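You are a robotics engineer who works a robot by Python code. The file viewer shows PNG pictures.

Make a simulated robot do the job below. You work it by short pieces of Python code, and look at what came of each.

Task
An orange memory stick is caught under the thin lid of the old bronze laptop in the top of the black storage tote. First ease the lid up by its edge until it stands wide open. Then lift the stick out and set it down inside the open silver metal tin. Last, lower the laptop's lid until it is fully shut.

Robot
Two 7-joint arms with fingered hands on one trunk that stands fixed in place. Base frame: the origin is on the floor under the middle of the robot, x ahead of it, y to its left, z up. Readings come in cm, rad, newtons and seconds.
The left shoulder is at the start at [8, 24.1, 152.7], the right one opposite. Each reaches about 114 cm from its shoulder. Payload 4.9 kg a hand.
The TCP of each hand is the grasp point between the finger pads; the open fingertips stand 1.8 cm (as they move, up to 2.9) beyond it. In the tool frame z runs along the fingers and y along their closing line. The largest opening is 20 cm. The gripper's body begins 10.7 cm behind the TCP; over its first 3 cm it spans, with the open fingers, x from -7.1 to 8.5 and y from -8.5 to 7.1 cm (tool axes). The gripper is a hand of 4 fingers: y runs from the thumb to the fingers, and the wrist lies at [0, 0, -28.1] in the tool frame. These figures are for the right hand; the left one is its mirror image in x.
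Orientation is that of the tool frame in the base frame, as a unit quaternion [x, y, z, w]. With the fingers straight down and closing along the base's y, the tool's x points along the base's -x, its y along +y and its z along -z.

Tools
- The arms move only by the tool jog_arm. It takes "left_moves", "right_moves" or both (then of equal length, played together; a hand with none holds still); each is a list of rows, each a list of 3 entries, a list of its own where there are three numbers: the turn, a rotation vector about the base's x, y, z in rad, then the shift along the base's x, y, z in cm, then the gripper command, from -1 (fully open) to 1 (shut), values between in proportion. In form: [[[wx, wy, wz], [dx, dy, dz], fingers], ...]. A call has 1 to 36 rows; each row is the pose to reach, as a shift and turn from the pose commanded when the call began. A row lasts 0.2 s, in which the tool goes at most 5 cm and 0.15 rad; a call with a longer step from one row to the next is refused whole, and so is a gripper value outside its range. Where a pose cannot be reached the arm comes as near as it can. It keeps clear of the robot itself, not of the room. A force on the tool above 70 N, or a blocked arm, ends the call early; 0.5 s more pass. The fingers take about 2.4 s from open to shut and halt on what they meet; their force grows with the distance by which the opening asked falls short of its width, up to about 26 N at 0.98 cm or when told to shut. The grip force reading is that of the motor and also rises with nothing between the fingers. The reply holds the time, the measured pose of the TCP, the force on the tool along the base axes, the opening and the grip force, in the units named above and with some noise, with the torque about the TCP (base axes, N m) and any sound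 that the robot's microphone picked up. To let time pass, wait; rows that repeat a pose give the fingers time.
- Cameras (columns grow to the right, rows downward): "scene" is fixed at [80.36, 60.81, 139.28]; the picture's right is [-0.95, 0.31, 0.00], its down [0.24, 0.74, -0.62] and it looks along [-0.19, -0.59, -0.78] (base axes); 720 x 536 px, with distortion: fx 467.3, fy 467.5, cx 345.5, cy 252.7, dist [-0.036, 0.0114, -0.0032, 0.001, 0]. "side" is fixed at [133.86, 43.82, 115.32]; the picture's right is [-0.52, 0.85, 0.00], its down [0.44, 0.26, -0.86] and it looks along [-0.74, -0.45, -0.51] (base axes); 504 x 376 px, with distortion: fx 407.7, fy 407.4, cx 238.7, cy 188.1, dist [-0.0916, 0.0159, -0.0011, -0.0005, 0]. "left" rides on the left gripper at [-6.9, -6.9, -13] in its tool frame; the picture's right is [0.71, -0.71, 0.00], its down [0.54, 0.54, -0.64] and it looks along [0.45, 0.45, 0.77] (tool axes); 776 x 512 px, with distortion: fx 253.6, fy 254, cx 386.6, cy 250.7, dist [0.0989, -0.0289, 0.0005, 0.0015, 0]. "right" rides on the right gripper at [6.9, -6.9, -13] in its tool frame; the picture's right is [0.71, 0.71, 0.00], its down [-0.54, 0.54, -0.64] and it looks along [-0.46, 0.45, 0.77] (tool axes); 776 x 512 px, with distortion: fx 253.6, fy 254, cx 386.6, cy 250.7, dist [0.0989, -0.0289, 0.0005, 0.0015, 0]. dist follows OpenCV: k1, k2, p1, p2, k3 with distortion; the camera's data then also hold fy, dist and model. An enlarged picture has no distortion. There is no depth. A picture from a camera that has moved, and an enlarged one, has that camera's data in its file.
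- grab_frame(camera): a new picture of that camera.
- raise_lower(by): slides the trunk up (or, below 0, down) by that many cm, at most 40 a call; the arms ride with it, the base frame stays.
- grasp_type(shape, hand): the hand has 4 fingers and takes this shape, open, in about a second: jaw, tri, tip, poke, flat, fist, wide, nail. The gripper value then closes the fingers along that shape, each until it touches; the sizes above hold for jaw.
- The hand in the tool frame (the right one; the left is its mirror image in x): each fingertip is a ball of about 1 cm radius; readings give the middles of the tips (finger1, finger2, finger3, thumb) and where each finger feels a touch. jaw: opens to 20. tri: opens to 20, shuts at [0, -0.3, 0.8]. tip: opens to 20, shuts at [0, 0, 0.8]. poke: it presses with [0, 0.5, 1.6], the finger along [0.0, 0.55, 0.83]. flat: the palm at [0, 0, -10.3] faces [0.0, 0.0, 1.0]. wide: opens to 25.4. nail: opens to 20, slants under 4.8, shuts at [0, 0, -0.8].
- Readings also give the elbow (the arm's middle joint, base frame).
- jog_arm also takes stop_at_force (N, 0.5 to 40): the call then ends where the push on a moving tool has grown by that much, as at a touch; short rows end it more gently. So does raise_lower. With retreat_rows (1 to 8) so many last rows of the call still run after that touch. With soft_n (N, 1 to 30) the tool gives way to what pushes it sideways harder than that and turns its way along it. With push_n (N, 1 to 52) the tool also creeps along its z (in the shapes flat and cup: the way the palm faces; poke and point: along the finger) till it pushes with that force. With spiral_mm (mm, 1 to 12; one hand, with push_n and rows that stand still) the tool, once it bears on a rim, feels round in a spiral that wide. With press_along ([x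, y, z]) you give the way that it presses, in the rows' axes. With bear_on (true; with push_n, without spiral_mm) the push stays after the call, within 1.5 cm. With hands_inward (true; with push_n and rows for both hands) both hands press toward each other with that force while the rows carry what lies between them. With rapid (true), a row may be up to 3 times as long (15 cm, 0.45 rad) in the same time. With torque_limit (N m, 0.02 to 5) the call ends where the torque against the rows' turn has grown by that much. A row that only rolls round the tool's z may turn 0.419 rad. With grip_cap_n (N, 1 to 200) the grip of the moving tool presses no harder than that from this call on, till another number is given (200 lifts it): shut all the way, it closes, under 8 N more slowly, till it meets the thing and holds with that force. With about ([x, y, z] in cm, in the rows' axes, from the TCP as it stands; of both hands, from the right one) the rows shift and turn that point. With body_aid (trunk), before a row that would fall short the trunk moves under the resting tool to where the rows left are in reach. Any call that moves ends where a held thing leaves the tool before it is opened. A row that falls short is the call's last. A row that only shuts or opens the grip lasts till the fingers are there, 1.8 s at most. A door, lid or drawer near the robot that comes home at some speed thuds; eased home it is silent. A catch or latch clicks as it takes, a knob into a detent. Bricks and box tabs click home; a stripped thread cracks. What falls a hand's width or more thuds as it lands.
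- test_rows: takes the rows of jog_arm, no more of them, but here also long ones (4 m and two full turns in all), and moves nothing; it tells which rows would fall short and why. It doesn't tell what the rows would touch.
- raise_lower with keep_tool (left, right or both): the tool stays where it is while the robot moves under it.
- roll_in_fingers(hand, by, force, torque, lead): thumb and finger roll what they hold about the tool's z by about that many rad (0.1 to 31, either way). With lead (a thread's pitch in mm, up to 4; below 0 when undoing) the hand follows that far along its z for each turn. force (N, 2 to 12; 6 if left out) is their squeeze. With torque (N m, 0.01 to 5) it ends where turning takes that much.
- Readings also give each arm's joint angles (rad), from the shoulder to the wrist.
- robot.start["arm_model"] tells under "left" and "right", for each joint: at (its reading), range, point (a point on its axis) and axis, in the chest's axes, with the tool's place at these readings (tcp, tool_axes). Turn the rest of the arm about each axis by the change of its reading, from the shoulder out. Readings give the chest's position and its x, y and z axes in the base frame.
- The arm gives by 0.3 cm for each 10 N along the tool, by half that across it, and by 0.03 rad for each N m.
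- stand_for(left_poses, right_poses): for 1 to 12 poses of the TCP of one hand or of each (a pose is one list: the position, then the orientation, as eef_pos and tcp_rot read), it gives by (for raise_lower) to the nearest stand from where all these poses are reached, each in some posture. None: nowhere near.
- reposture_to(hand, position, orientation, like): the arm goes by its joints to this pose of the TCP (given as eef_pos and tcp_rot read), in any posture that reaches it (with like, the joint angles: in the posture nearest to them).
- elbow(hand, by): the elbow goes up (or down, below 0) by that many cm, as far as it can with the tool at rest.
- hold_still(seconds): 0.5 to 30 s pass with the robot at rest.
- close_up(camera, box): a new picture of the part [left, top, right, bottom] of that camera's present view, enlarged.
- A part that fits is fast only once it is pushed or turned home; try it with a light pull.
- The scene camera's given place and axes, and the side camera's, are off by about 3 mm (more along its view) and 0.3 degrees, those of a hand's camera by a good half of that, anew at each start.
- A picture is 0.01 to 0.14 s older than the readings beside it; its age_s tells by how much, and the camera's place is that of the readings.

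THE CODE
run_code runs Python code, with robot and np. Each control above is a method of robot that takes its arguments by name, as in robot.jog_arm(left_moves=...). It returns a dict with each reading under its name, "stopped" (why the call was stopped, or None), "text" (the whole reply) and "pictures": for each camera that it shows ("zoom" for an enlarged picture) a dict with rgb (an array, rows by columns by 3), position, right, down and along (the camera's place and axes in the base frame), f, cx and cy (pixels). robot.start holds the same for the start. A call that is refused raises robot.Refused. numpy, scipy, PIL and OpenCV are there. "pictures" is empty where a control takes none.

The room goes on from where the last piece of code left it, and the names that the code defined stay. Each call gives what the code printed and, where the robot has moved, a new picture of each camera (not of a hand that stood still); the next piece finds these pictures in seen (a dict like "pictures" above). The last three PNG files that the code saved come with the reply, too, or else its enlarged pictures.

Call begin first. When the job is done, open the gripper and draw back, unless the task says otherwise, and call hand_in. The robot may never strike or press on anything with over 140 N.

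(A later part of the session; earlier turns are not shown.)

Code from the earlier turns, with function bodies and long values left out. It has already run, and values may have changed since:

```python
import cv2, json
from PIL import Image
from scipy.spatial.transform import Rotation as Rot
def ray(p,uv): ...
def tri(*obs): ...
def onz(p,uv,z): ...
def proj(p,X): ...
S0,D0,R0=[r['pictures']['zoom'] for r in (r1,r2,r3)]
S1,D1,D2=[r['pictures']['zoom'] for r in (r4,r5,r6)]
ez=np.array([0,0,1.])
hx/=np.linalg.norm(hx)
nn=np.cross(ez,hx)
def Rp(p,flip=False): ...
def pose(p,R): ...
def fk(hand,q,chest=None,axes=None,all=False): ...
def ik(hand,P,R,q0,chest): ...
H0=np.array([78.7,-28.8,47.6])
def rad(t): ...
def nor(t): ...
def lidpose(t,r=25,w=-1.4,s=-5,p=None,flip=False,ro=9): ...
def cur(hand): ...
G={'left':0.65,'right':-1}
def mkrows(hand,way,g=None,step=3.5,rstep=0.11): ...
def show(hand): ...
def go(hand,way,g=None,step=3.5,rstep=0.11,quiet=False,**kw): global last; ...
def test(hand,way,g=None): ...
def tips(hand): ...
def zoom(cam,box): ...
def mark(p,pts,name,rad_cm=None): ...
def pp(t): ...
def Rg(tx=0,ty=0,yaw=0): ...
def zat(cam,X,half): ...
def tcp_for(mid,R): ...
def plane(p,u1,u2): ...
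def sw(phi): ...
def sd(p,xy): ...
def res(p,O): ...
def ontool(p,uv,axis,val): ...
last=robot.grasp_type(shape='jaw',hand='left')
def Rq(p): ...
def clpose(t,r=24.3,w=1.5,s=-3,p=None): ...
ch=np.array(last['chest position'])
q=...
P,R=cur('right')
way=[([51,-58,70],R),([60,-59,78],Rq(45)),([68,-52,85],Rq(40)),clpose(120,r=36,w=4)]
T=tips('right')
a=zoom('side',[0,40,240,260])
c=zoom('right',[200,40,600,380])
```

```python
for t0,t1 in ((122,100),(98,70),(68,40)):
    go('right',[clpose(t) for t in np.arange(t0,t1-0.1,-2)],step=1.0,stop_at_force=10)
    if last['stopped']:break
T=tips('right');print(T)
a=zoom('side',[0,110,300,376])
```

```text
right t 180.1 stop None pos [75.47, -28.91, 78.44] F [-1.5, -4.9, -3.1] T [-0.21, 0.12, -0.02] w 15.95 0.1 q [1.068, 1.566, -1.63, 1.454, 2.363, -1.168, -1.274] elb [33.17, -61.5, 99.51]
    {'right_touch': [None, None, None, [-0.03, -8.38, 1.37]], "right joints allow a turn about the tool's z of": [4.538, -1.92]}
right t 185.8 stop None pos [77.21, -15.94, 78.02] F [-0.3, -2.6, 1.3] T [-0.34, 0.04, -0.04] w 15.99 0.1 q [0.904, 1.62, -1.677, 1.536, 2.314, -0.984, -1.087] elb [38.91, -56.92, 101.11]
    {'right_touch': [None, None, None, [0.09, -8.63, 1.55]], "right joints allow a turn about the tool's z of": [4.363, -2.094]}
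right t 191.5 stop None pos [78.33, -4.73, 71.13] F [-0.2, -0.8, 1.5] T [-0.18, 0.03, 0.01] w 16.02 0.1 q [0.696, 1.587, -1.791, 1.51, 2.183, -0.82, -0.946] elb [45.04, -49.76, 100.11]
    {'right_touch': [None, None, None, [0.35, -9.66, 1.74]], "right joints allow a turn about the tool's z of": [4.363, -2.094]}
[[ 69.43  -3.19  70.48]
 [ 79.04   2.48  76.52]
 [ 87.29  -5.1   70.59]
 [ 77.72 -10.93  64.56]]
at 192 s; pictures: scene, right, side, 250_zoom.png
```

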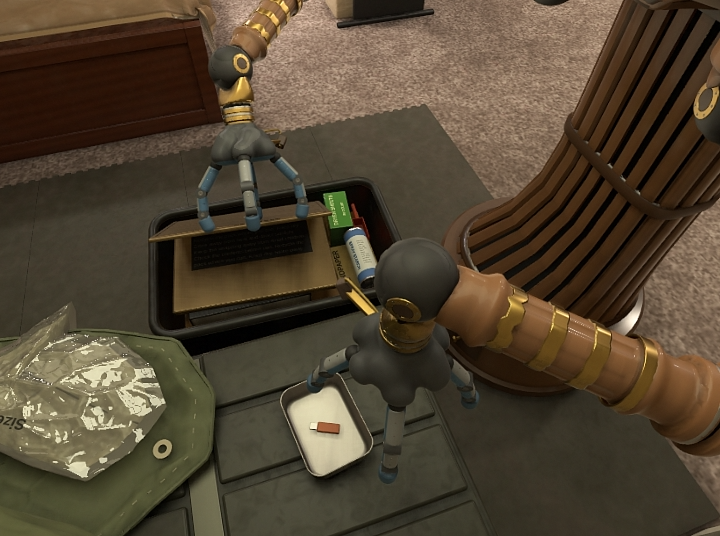

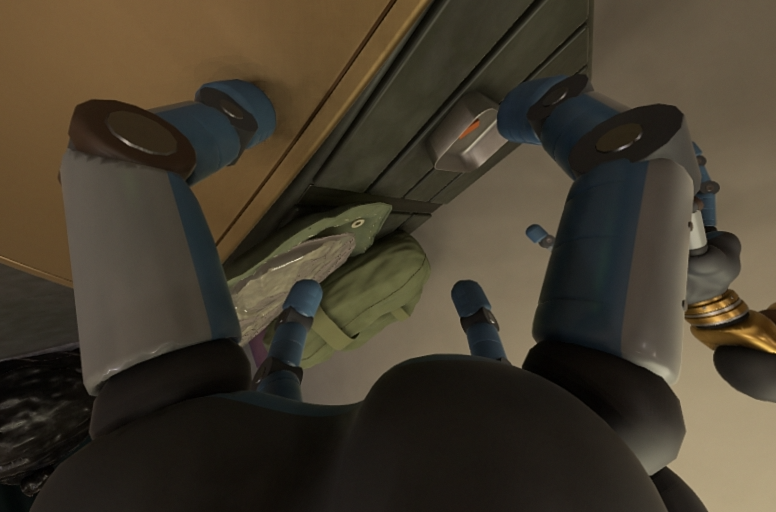

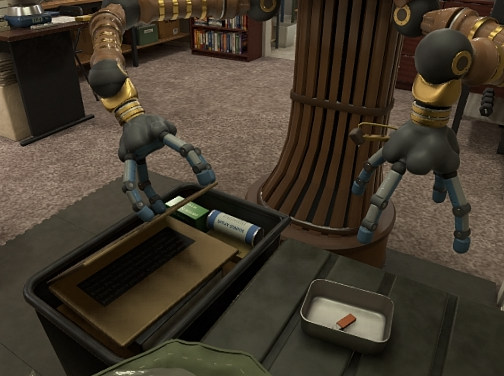

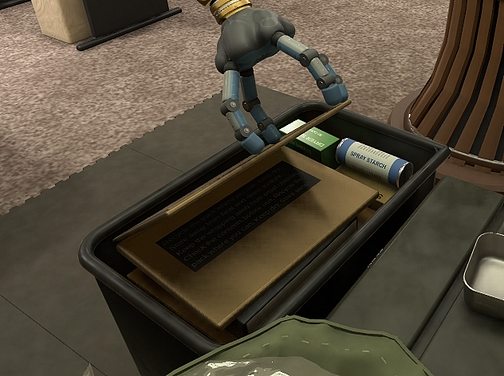

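```python
go('right',[clpose(t) for t in np.arange(38,9.9,-2)],step=1.0,stop_at_force=8)
a0=zoom('side',[20,180,300,376])
if not last['stopped']:
    go('right',[clpose(t) for t in np.arange(9.5,-3.1,-0.4)],step=1.0,stop_at_force=6)
T=tips('right');print(T)
a=zoom('side',[20,180,300,376])
b=zoom('scene',[140,170,430,360])
```

```text
right t 198.1 stop None pos [79.02, 1.85, 59.12] F [-1.1, -0.3, 0.2] T [-0.01, -0.03, -0.01] w 16.01 0.1 q [0.506, 1.484, -1.909, 1.363, 2.077, -0.724, -0.892] elb [48.76, -42.15, 95.21]
    {"right joints allow a turn about the tool's z of": [4.363, -2.094]}
right t 203.8 stop stopped in row 26 (right hand): the force on the tool changed by as much as was asked; the commanded pose now lies on the row's line, as far along as the tool got pos [79.16, 2.41, 55.36] F [-0.1, -0.4, 4.1] T [-0.31, 0.02, -0.01] w 16.04 0.1 q [0.454, 1.449, -1.944, 1.302, 2.033, -0.717, -0.876] elb [49.33, -39.94, 93.84]
    {'right_touch': [None, None, None, [0.02, -9.55, 1.8]], "right joints allow a turn about the tool's z of": [4.363, -2.094], 'stopped in row 26 (right hand)': "the force on the tool changed by as much as was asked; the commanded pose now lies on the row's line, as far along as the tool got"}
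[[70.25  3.94 54.7 ]
 [80.03 10.23 59.78]
 [88.11  1.89 54.69]
 [78.36 -4.45 49.53]]
at 204 s; pictures: scene, right, side, 253_zoom.png, 255_zoom.png, 256_zoom.png
```

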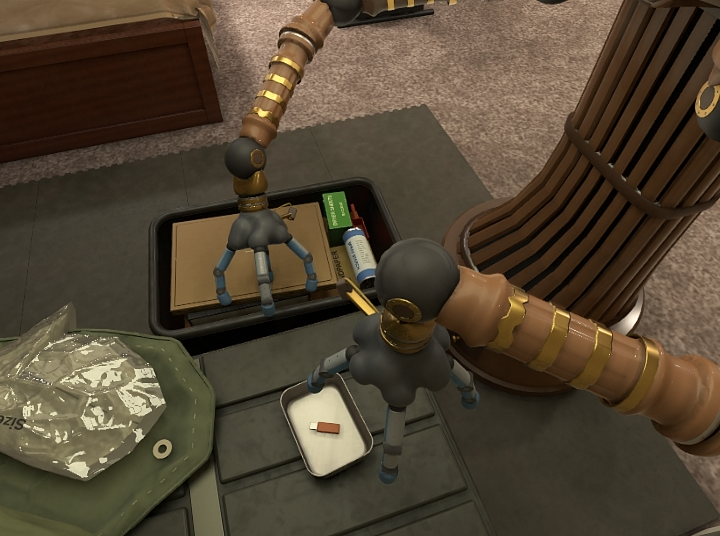

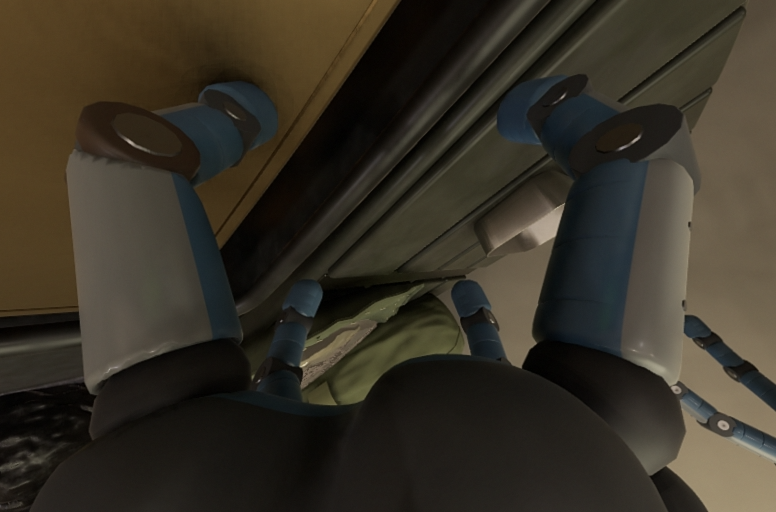

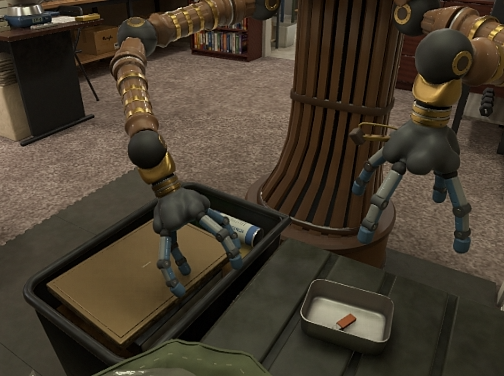

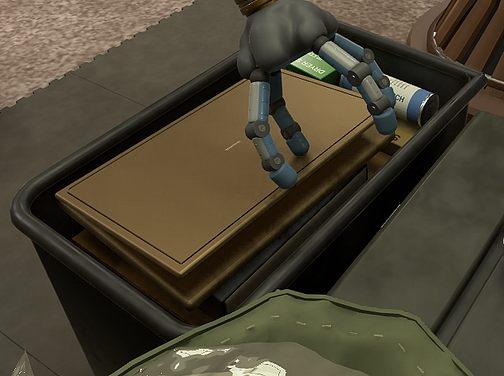

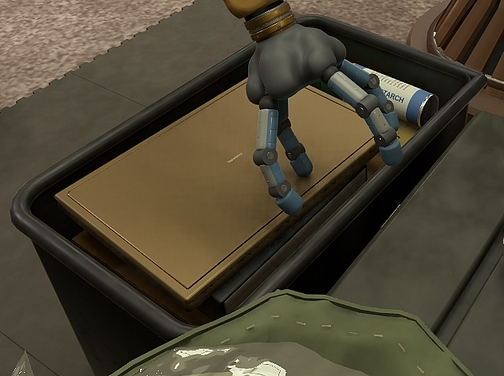

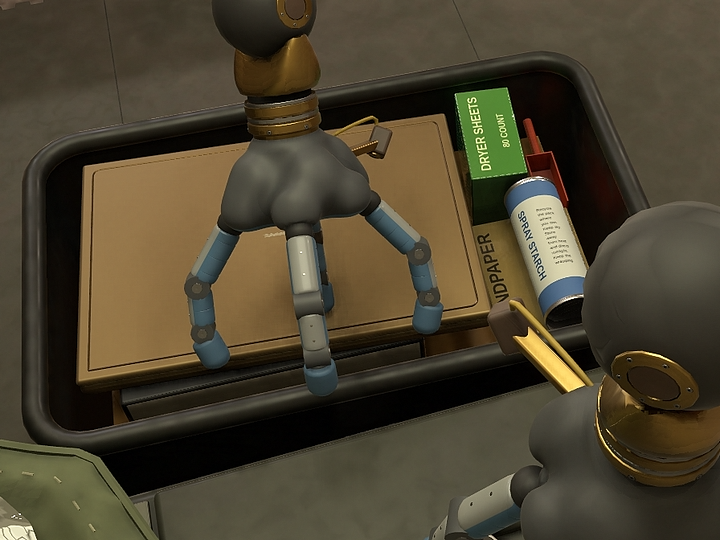

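```python
last=robot.jog_arm(right_moves=[[[0,0,0],[0,0,-0.05*i],-0.6] for i in range(1,9)],stop_at_force=5);show('right');print(tips('right')[3])
P,R=cur('right')
go('right',[(P+[0,0,2],R)],step=0.5)
go('right',[(P+[0,0,12],R),([62,-28,80],R)],step=2.5)
a=zoom('side',[75,290,195,376])
b=zoom('scene',[160,265,360,335])
c=zoom('side',[170,215,270,295])
```

```text
right t 206.1 stop stopped in row 8 (right hand): the force on the tool changed by as much as was asked; the commanded pose now lies on the row's line, as far along as the tool got pos [79.18, 2.39, 55.37] F [0.6, -0.3, 4.4] T [-0.36, -0.01, 0.03] w 16.09 0.1 q [0.452, 1.45, -1.944, 1.304, 2.025, -0.719, -0.866] elb [49.66, -39.98, 94.07]
    {'right_touch': [None, None, None, [0.1, -9.66, 1.8]], "right joints allow a turn about the tool's z of": [4.363, -2.094], 'stopped in row 8 (right hand)': "the force on the tool changed by as much as was asked; the commanded pose now lies on the row's line, as far along as the tool got"}
[78.32 -4.6  49.66]
right t 207.2 stop None pos [79.11, 2.42, 57.17] F [-0.2, -0.2, 0.7] T [0.01, -0.01, 0.0] w 16.05 0.1 q [0.468, 1.463, -1.922, 1.328, 2.025, -0.733, -0.857] elb [49.27, -40.66, 94.58]
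    {"right joints allow a turn about the tool's z of": [4.189, -2.094]}
right t 211.7 stop None pos [62.01, -28.07, 80.05] F [-0.2, 0.8, 0.5] T [0.0, -0.02, -0.05] w 16.05 0.0 q [1.274, 1.768, -1.686, 1.944, 2.215, -1.011, -0.998] elb [24.66, -64.89, 109.34]
    {"right joints allow a turn about the tool's z of": [1.745, -2.269]}
at 212 s; pictures: scene, right, side, 261_zoom.png, 262_zoom.png, 263_zoom.png
```

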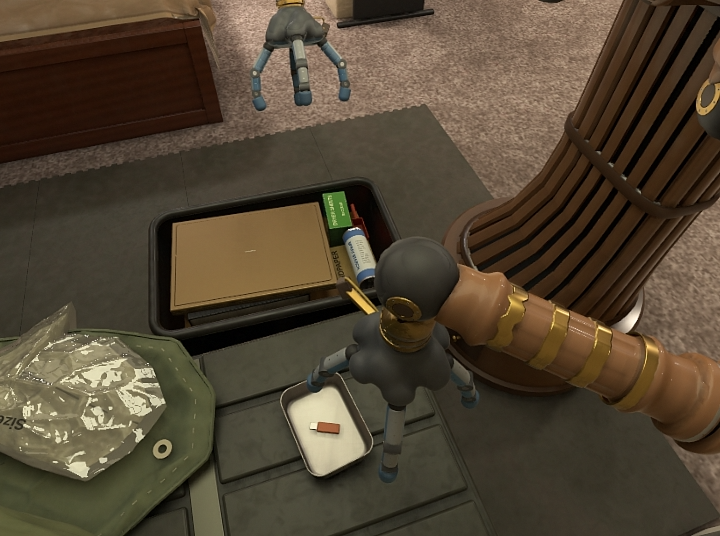

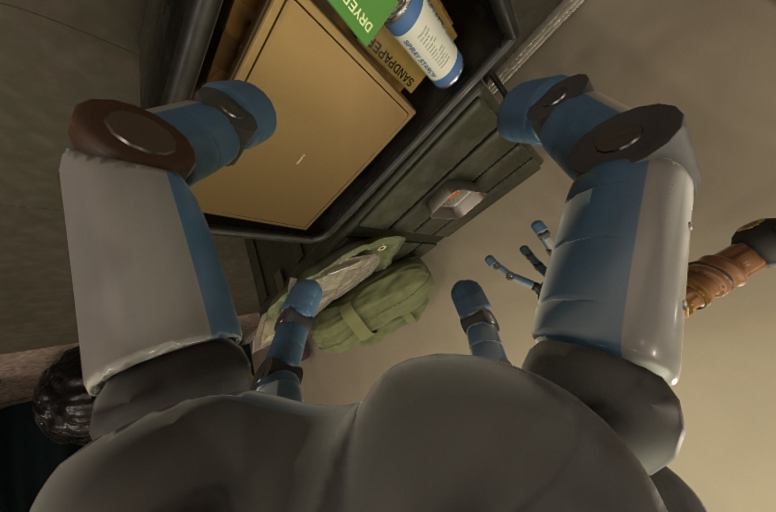

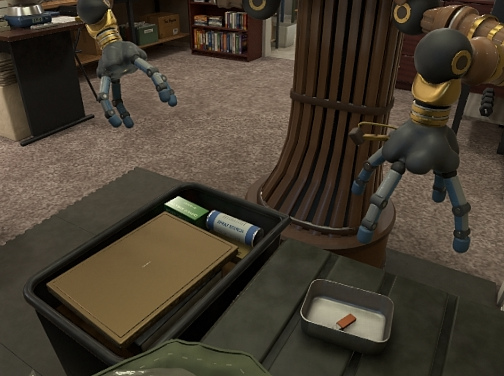

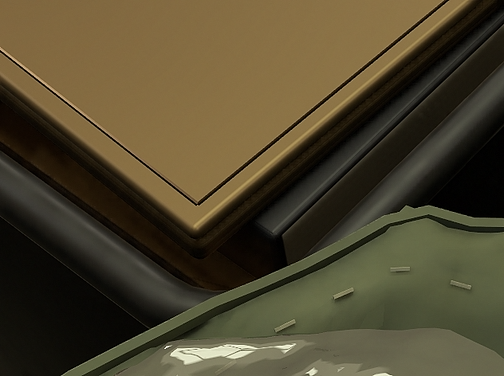

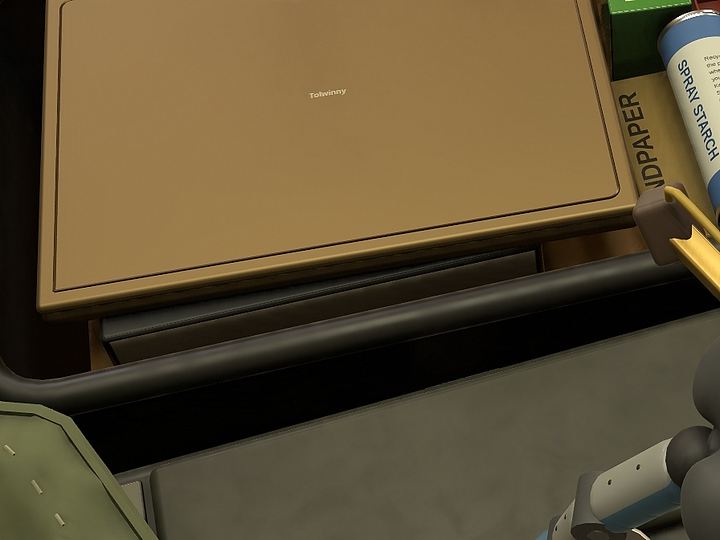

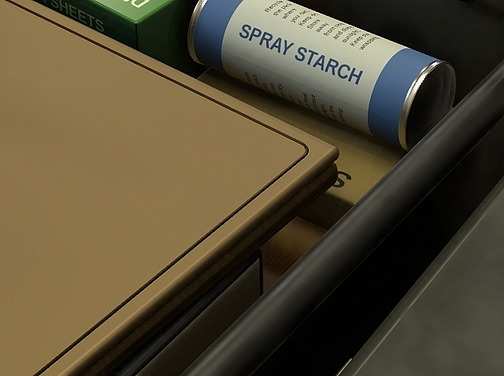

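```python
P,R=cur('right');go('right',[(P+[0,-2,3],R)],g=-1)
last=robot.raise_lower(by=25);show('left');show('right')
last=robot.hold_still(seconds=2)
a=zoom('side',[40,270,140,350]);Image.fromarray(a['rgb']).save('a.png')
s1=zoom('scene',[140,170,430,360]);d1=zoom('side',[20,180,300,376])
Image.fromarray(np.vstack([np.hstack([S0['rgb'],s1['rgb']]),np.hstack([cv2.resize(D0['rgb'],(720,537)),cv2.resize(d1['rgb'],(720,537))])])).save('b.png')
t1=zoom('scene',[260,355,400,490]);Image.fromarray(np.hstack([S1['rgb'],t1['rgb']])).save('c.png')
print({k:(S0[k],s1[k]) for k in ('f','cx','cy')})
```

```text
right t 212.6 stop None pos [61.99, -30.01, 83.09] F [-1.2, -0.1, 0.4] T [0.03, -0.02, -0.01] w 19.91 0.0 q [1.304, 1.792, -1.637, 1.915, 2.265, -1.075, -1.028] elb [23.28, -64.97, 110.34]
    {"right joints allow a turn about the tool's z of": [1.571, -2.269]}
left t 216.3 stop None pos [65.9, 38.05, 98.99] F [-0.1, -0.1, -0.1] T [0.02, -0.01, -0.01] w 19.88 0.0 q [1.098, 1.442, -1.442, 1.827, 1.473, -1.724, 1.869] elb [32.12, 61.89, 120.22]
right t 216.3 stop None pos [62.06, -30.05, 108.01] F [0.1, 1.0, 0.2] T [0.0, -0.02, 0.0] w 19.96 0.1 q [1.306, 1.803, -1.639, 1.916, 2.276, -1.072, -1.031] elb [23.22, -64.91, 135.56]
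{'f': (1149.7, 1149.7), 'cx': (511.1, 511.1), 'cy': (238.1, 238.1)}
at 218 s; pictures: scene, right, left, side, a.png, b.png, c.png
```

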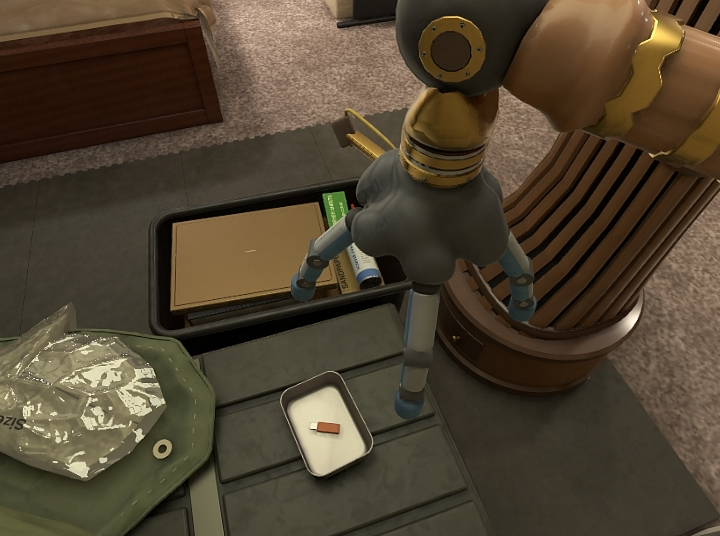

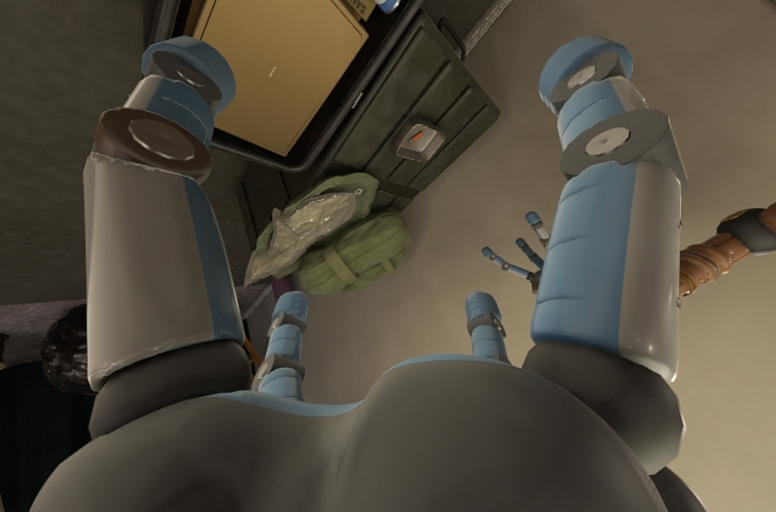

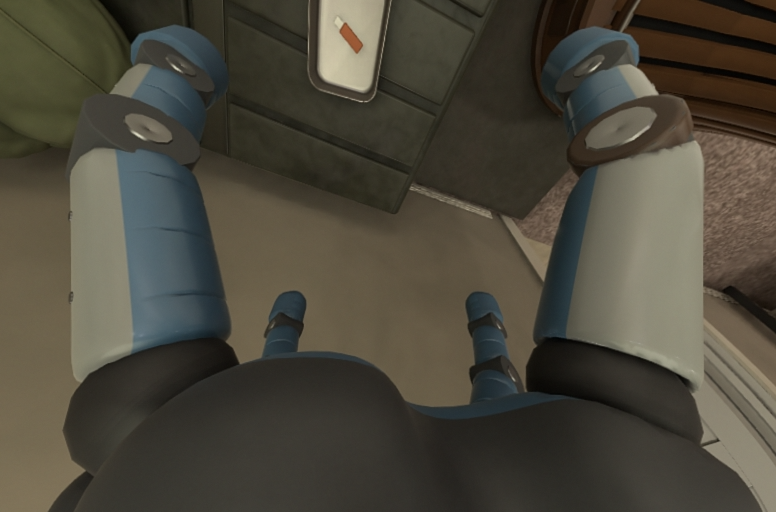

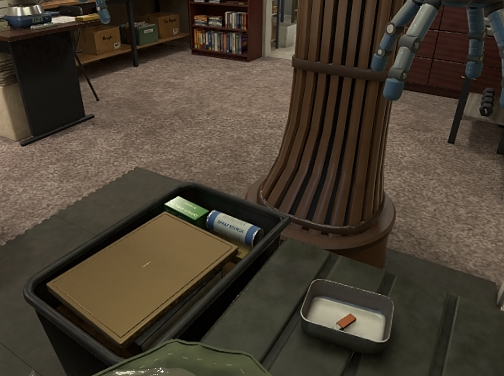

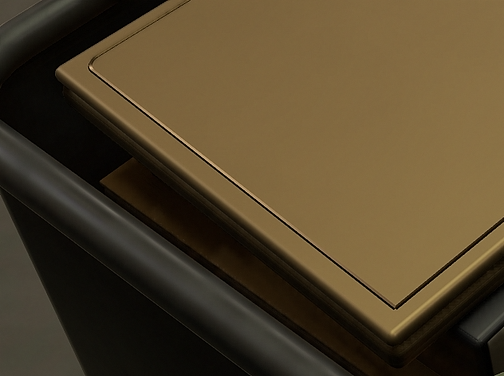

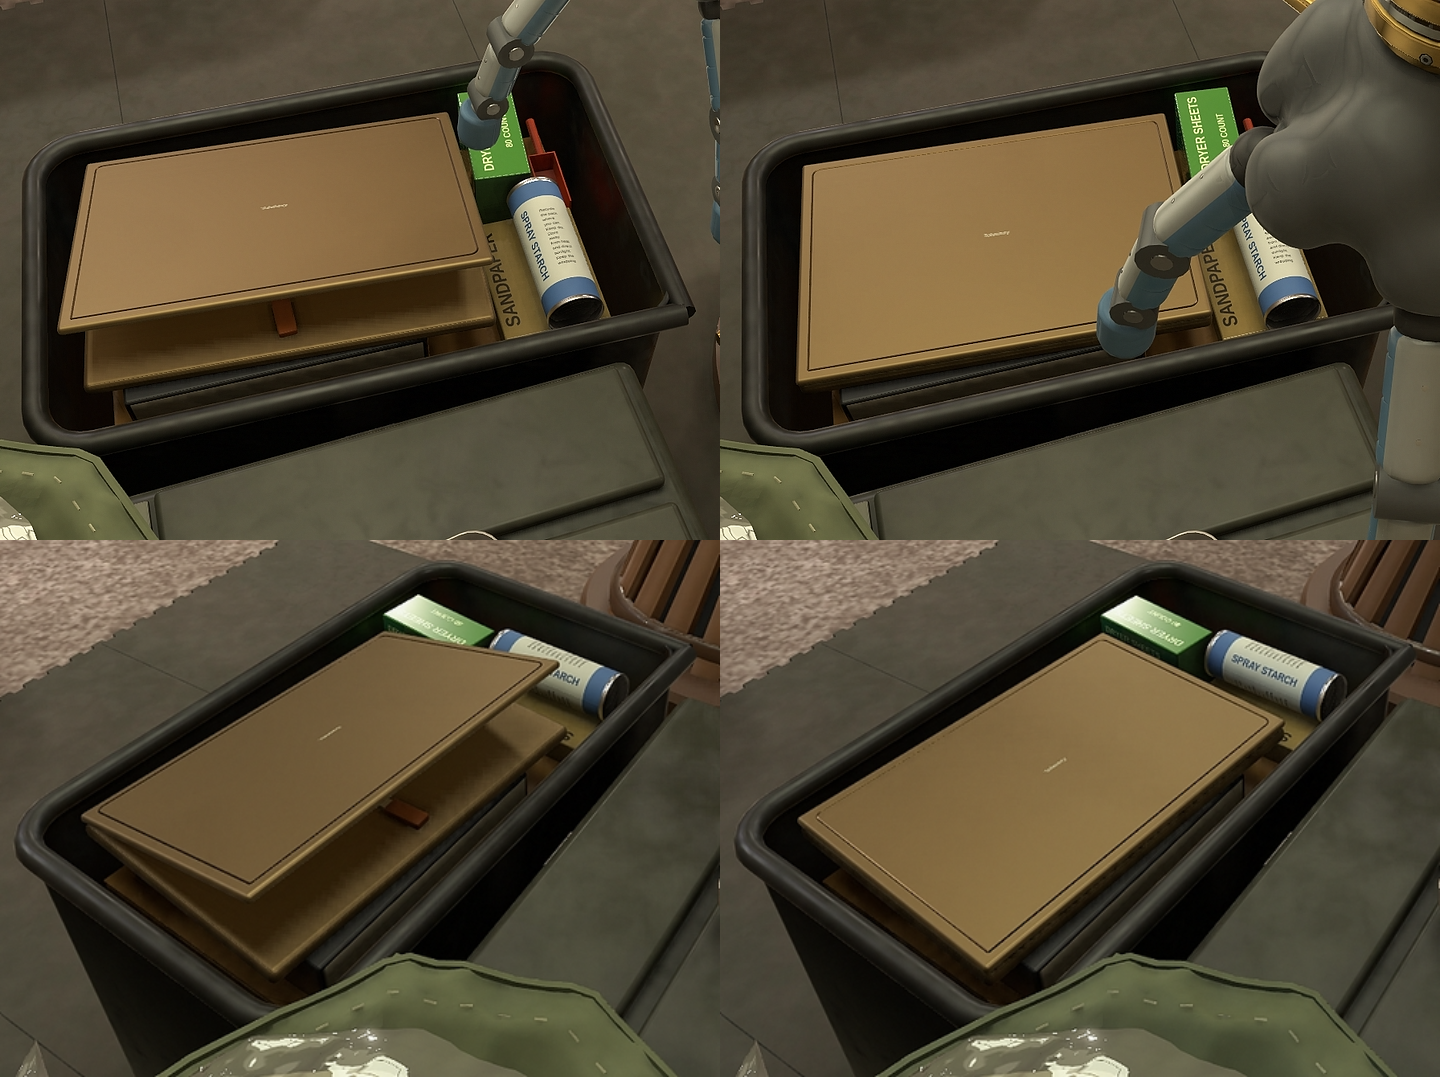

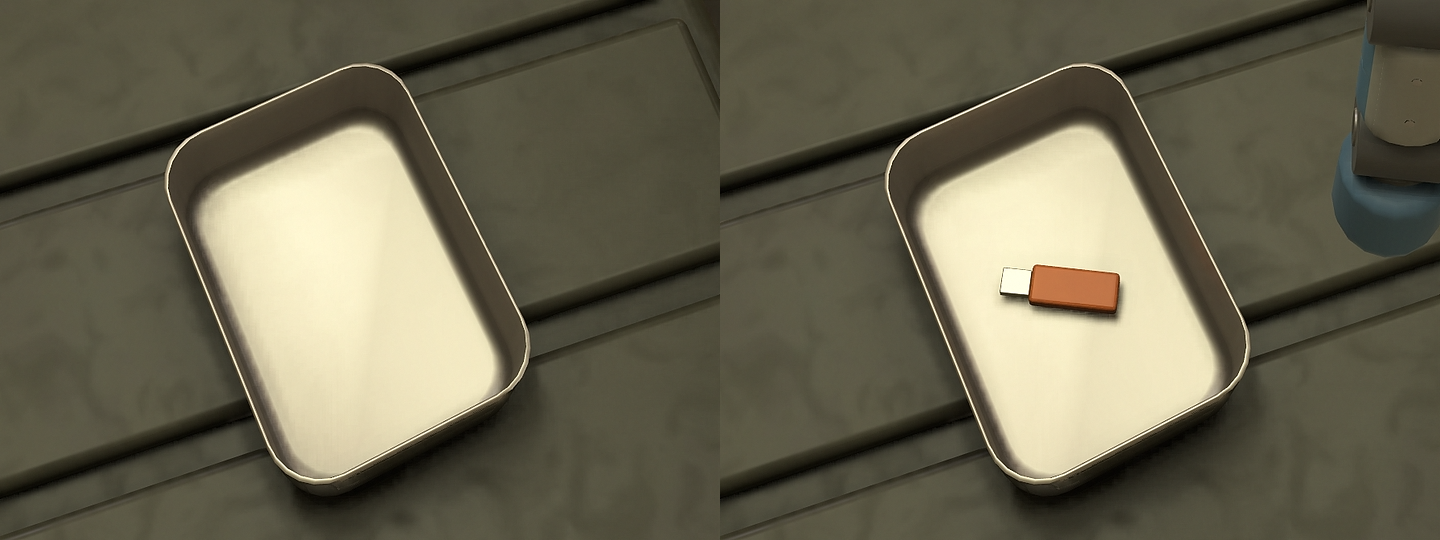

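Request:
hand_in()

```text
Handed in.
```

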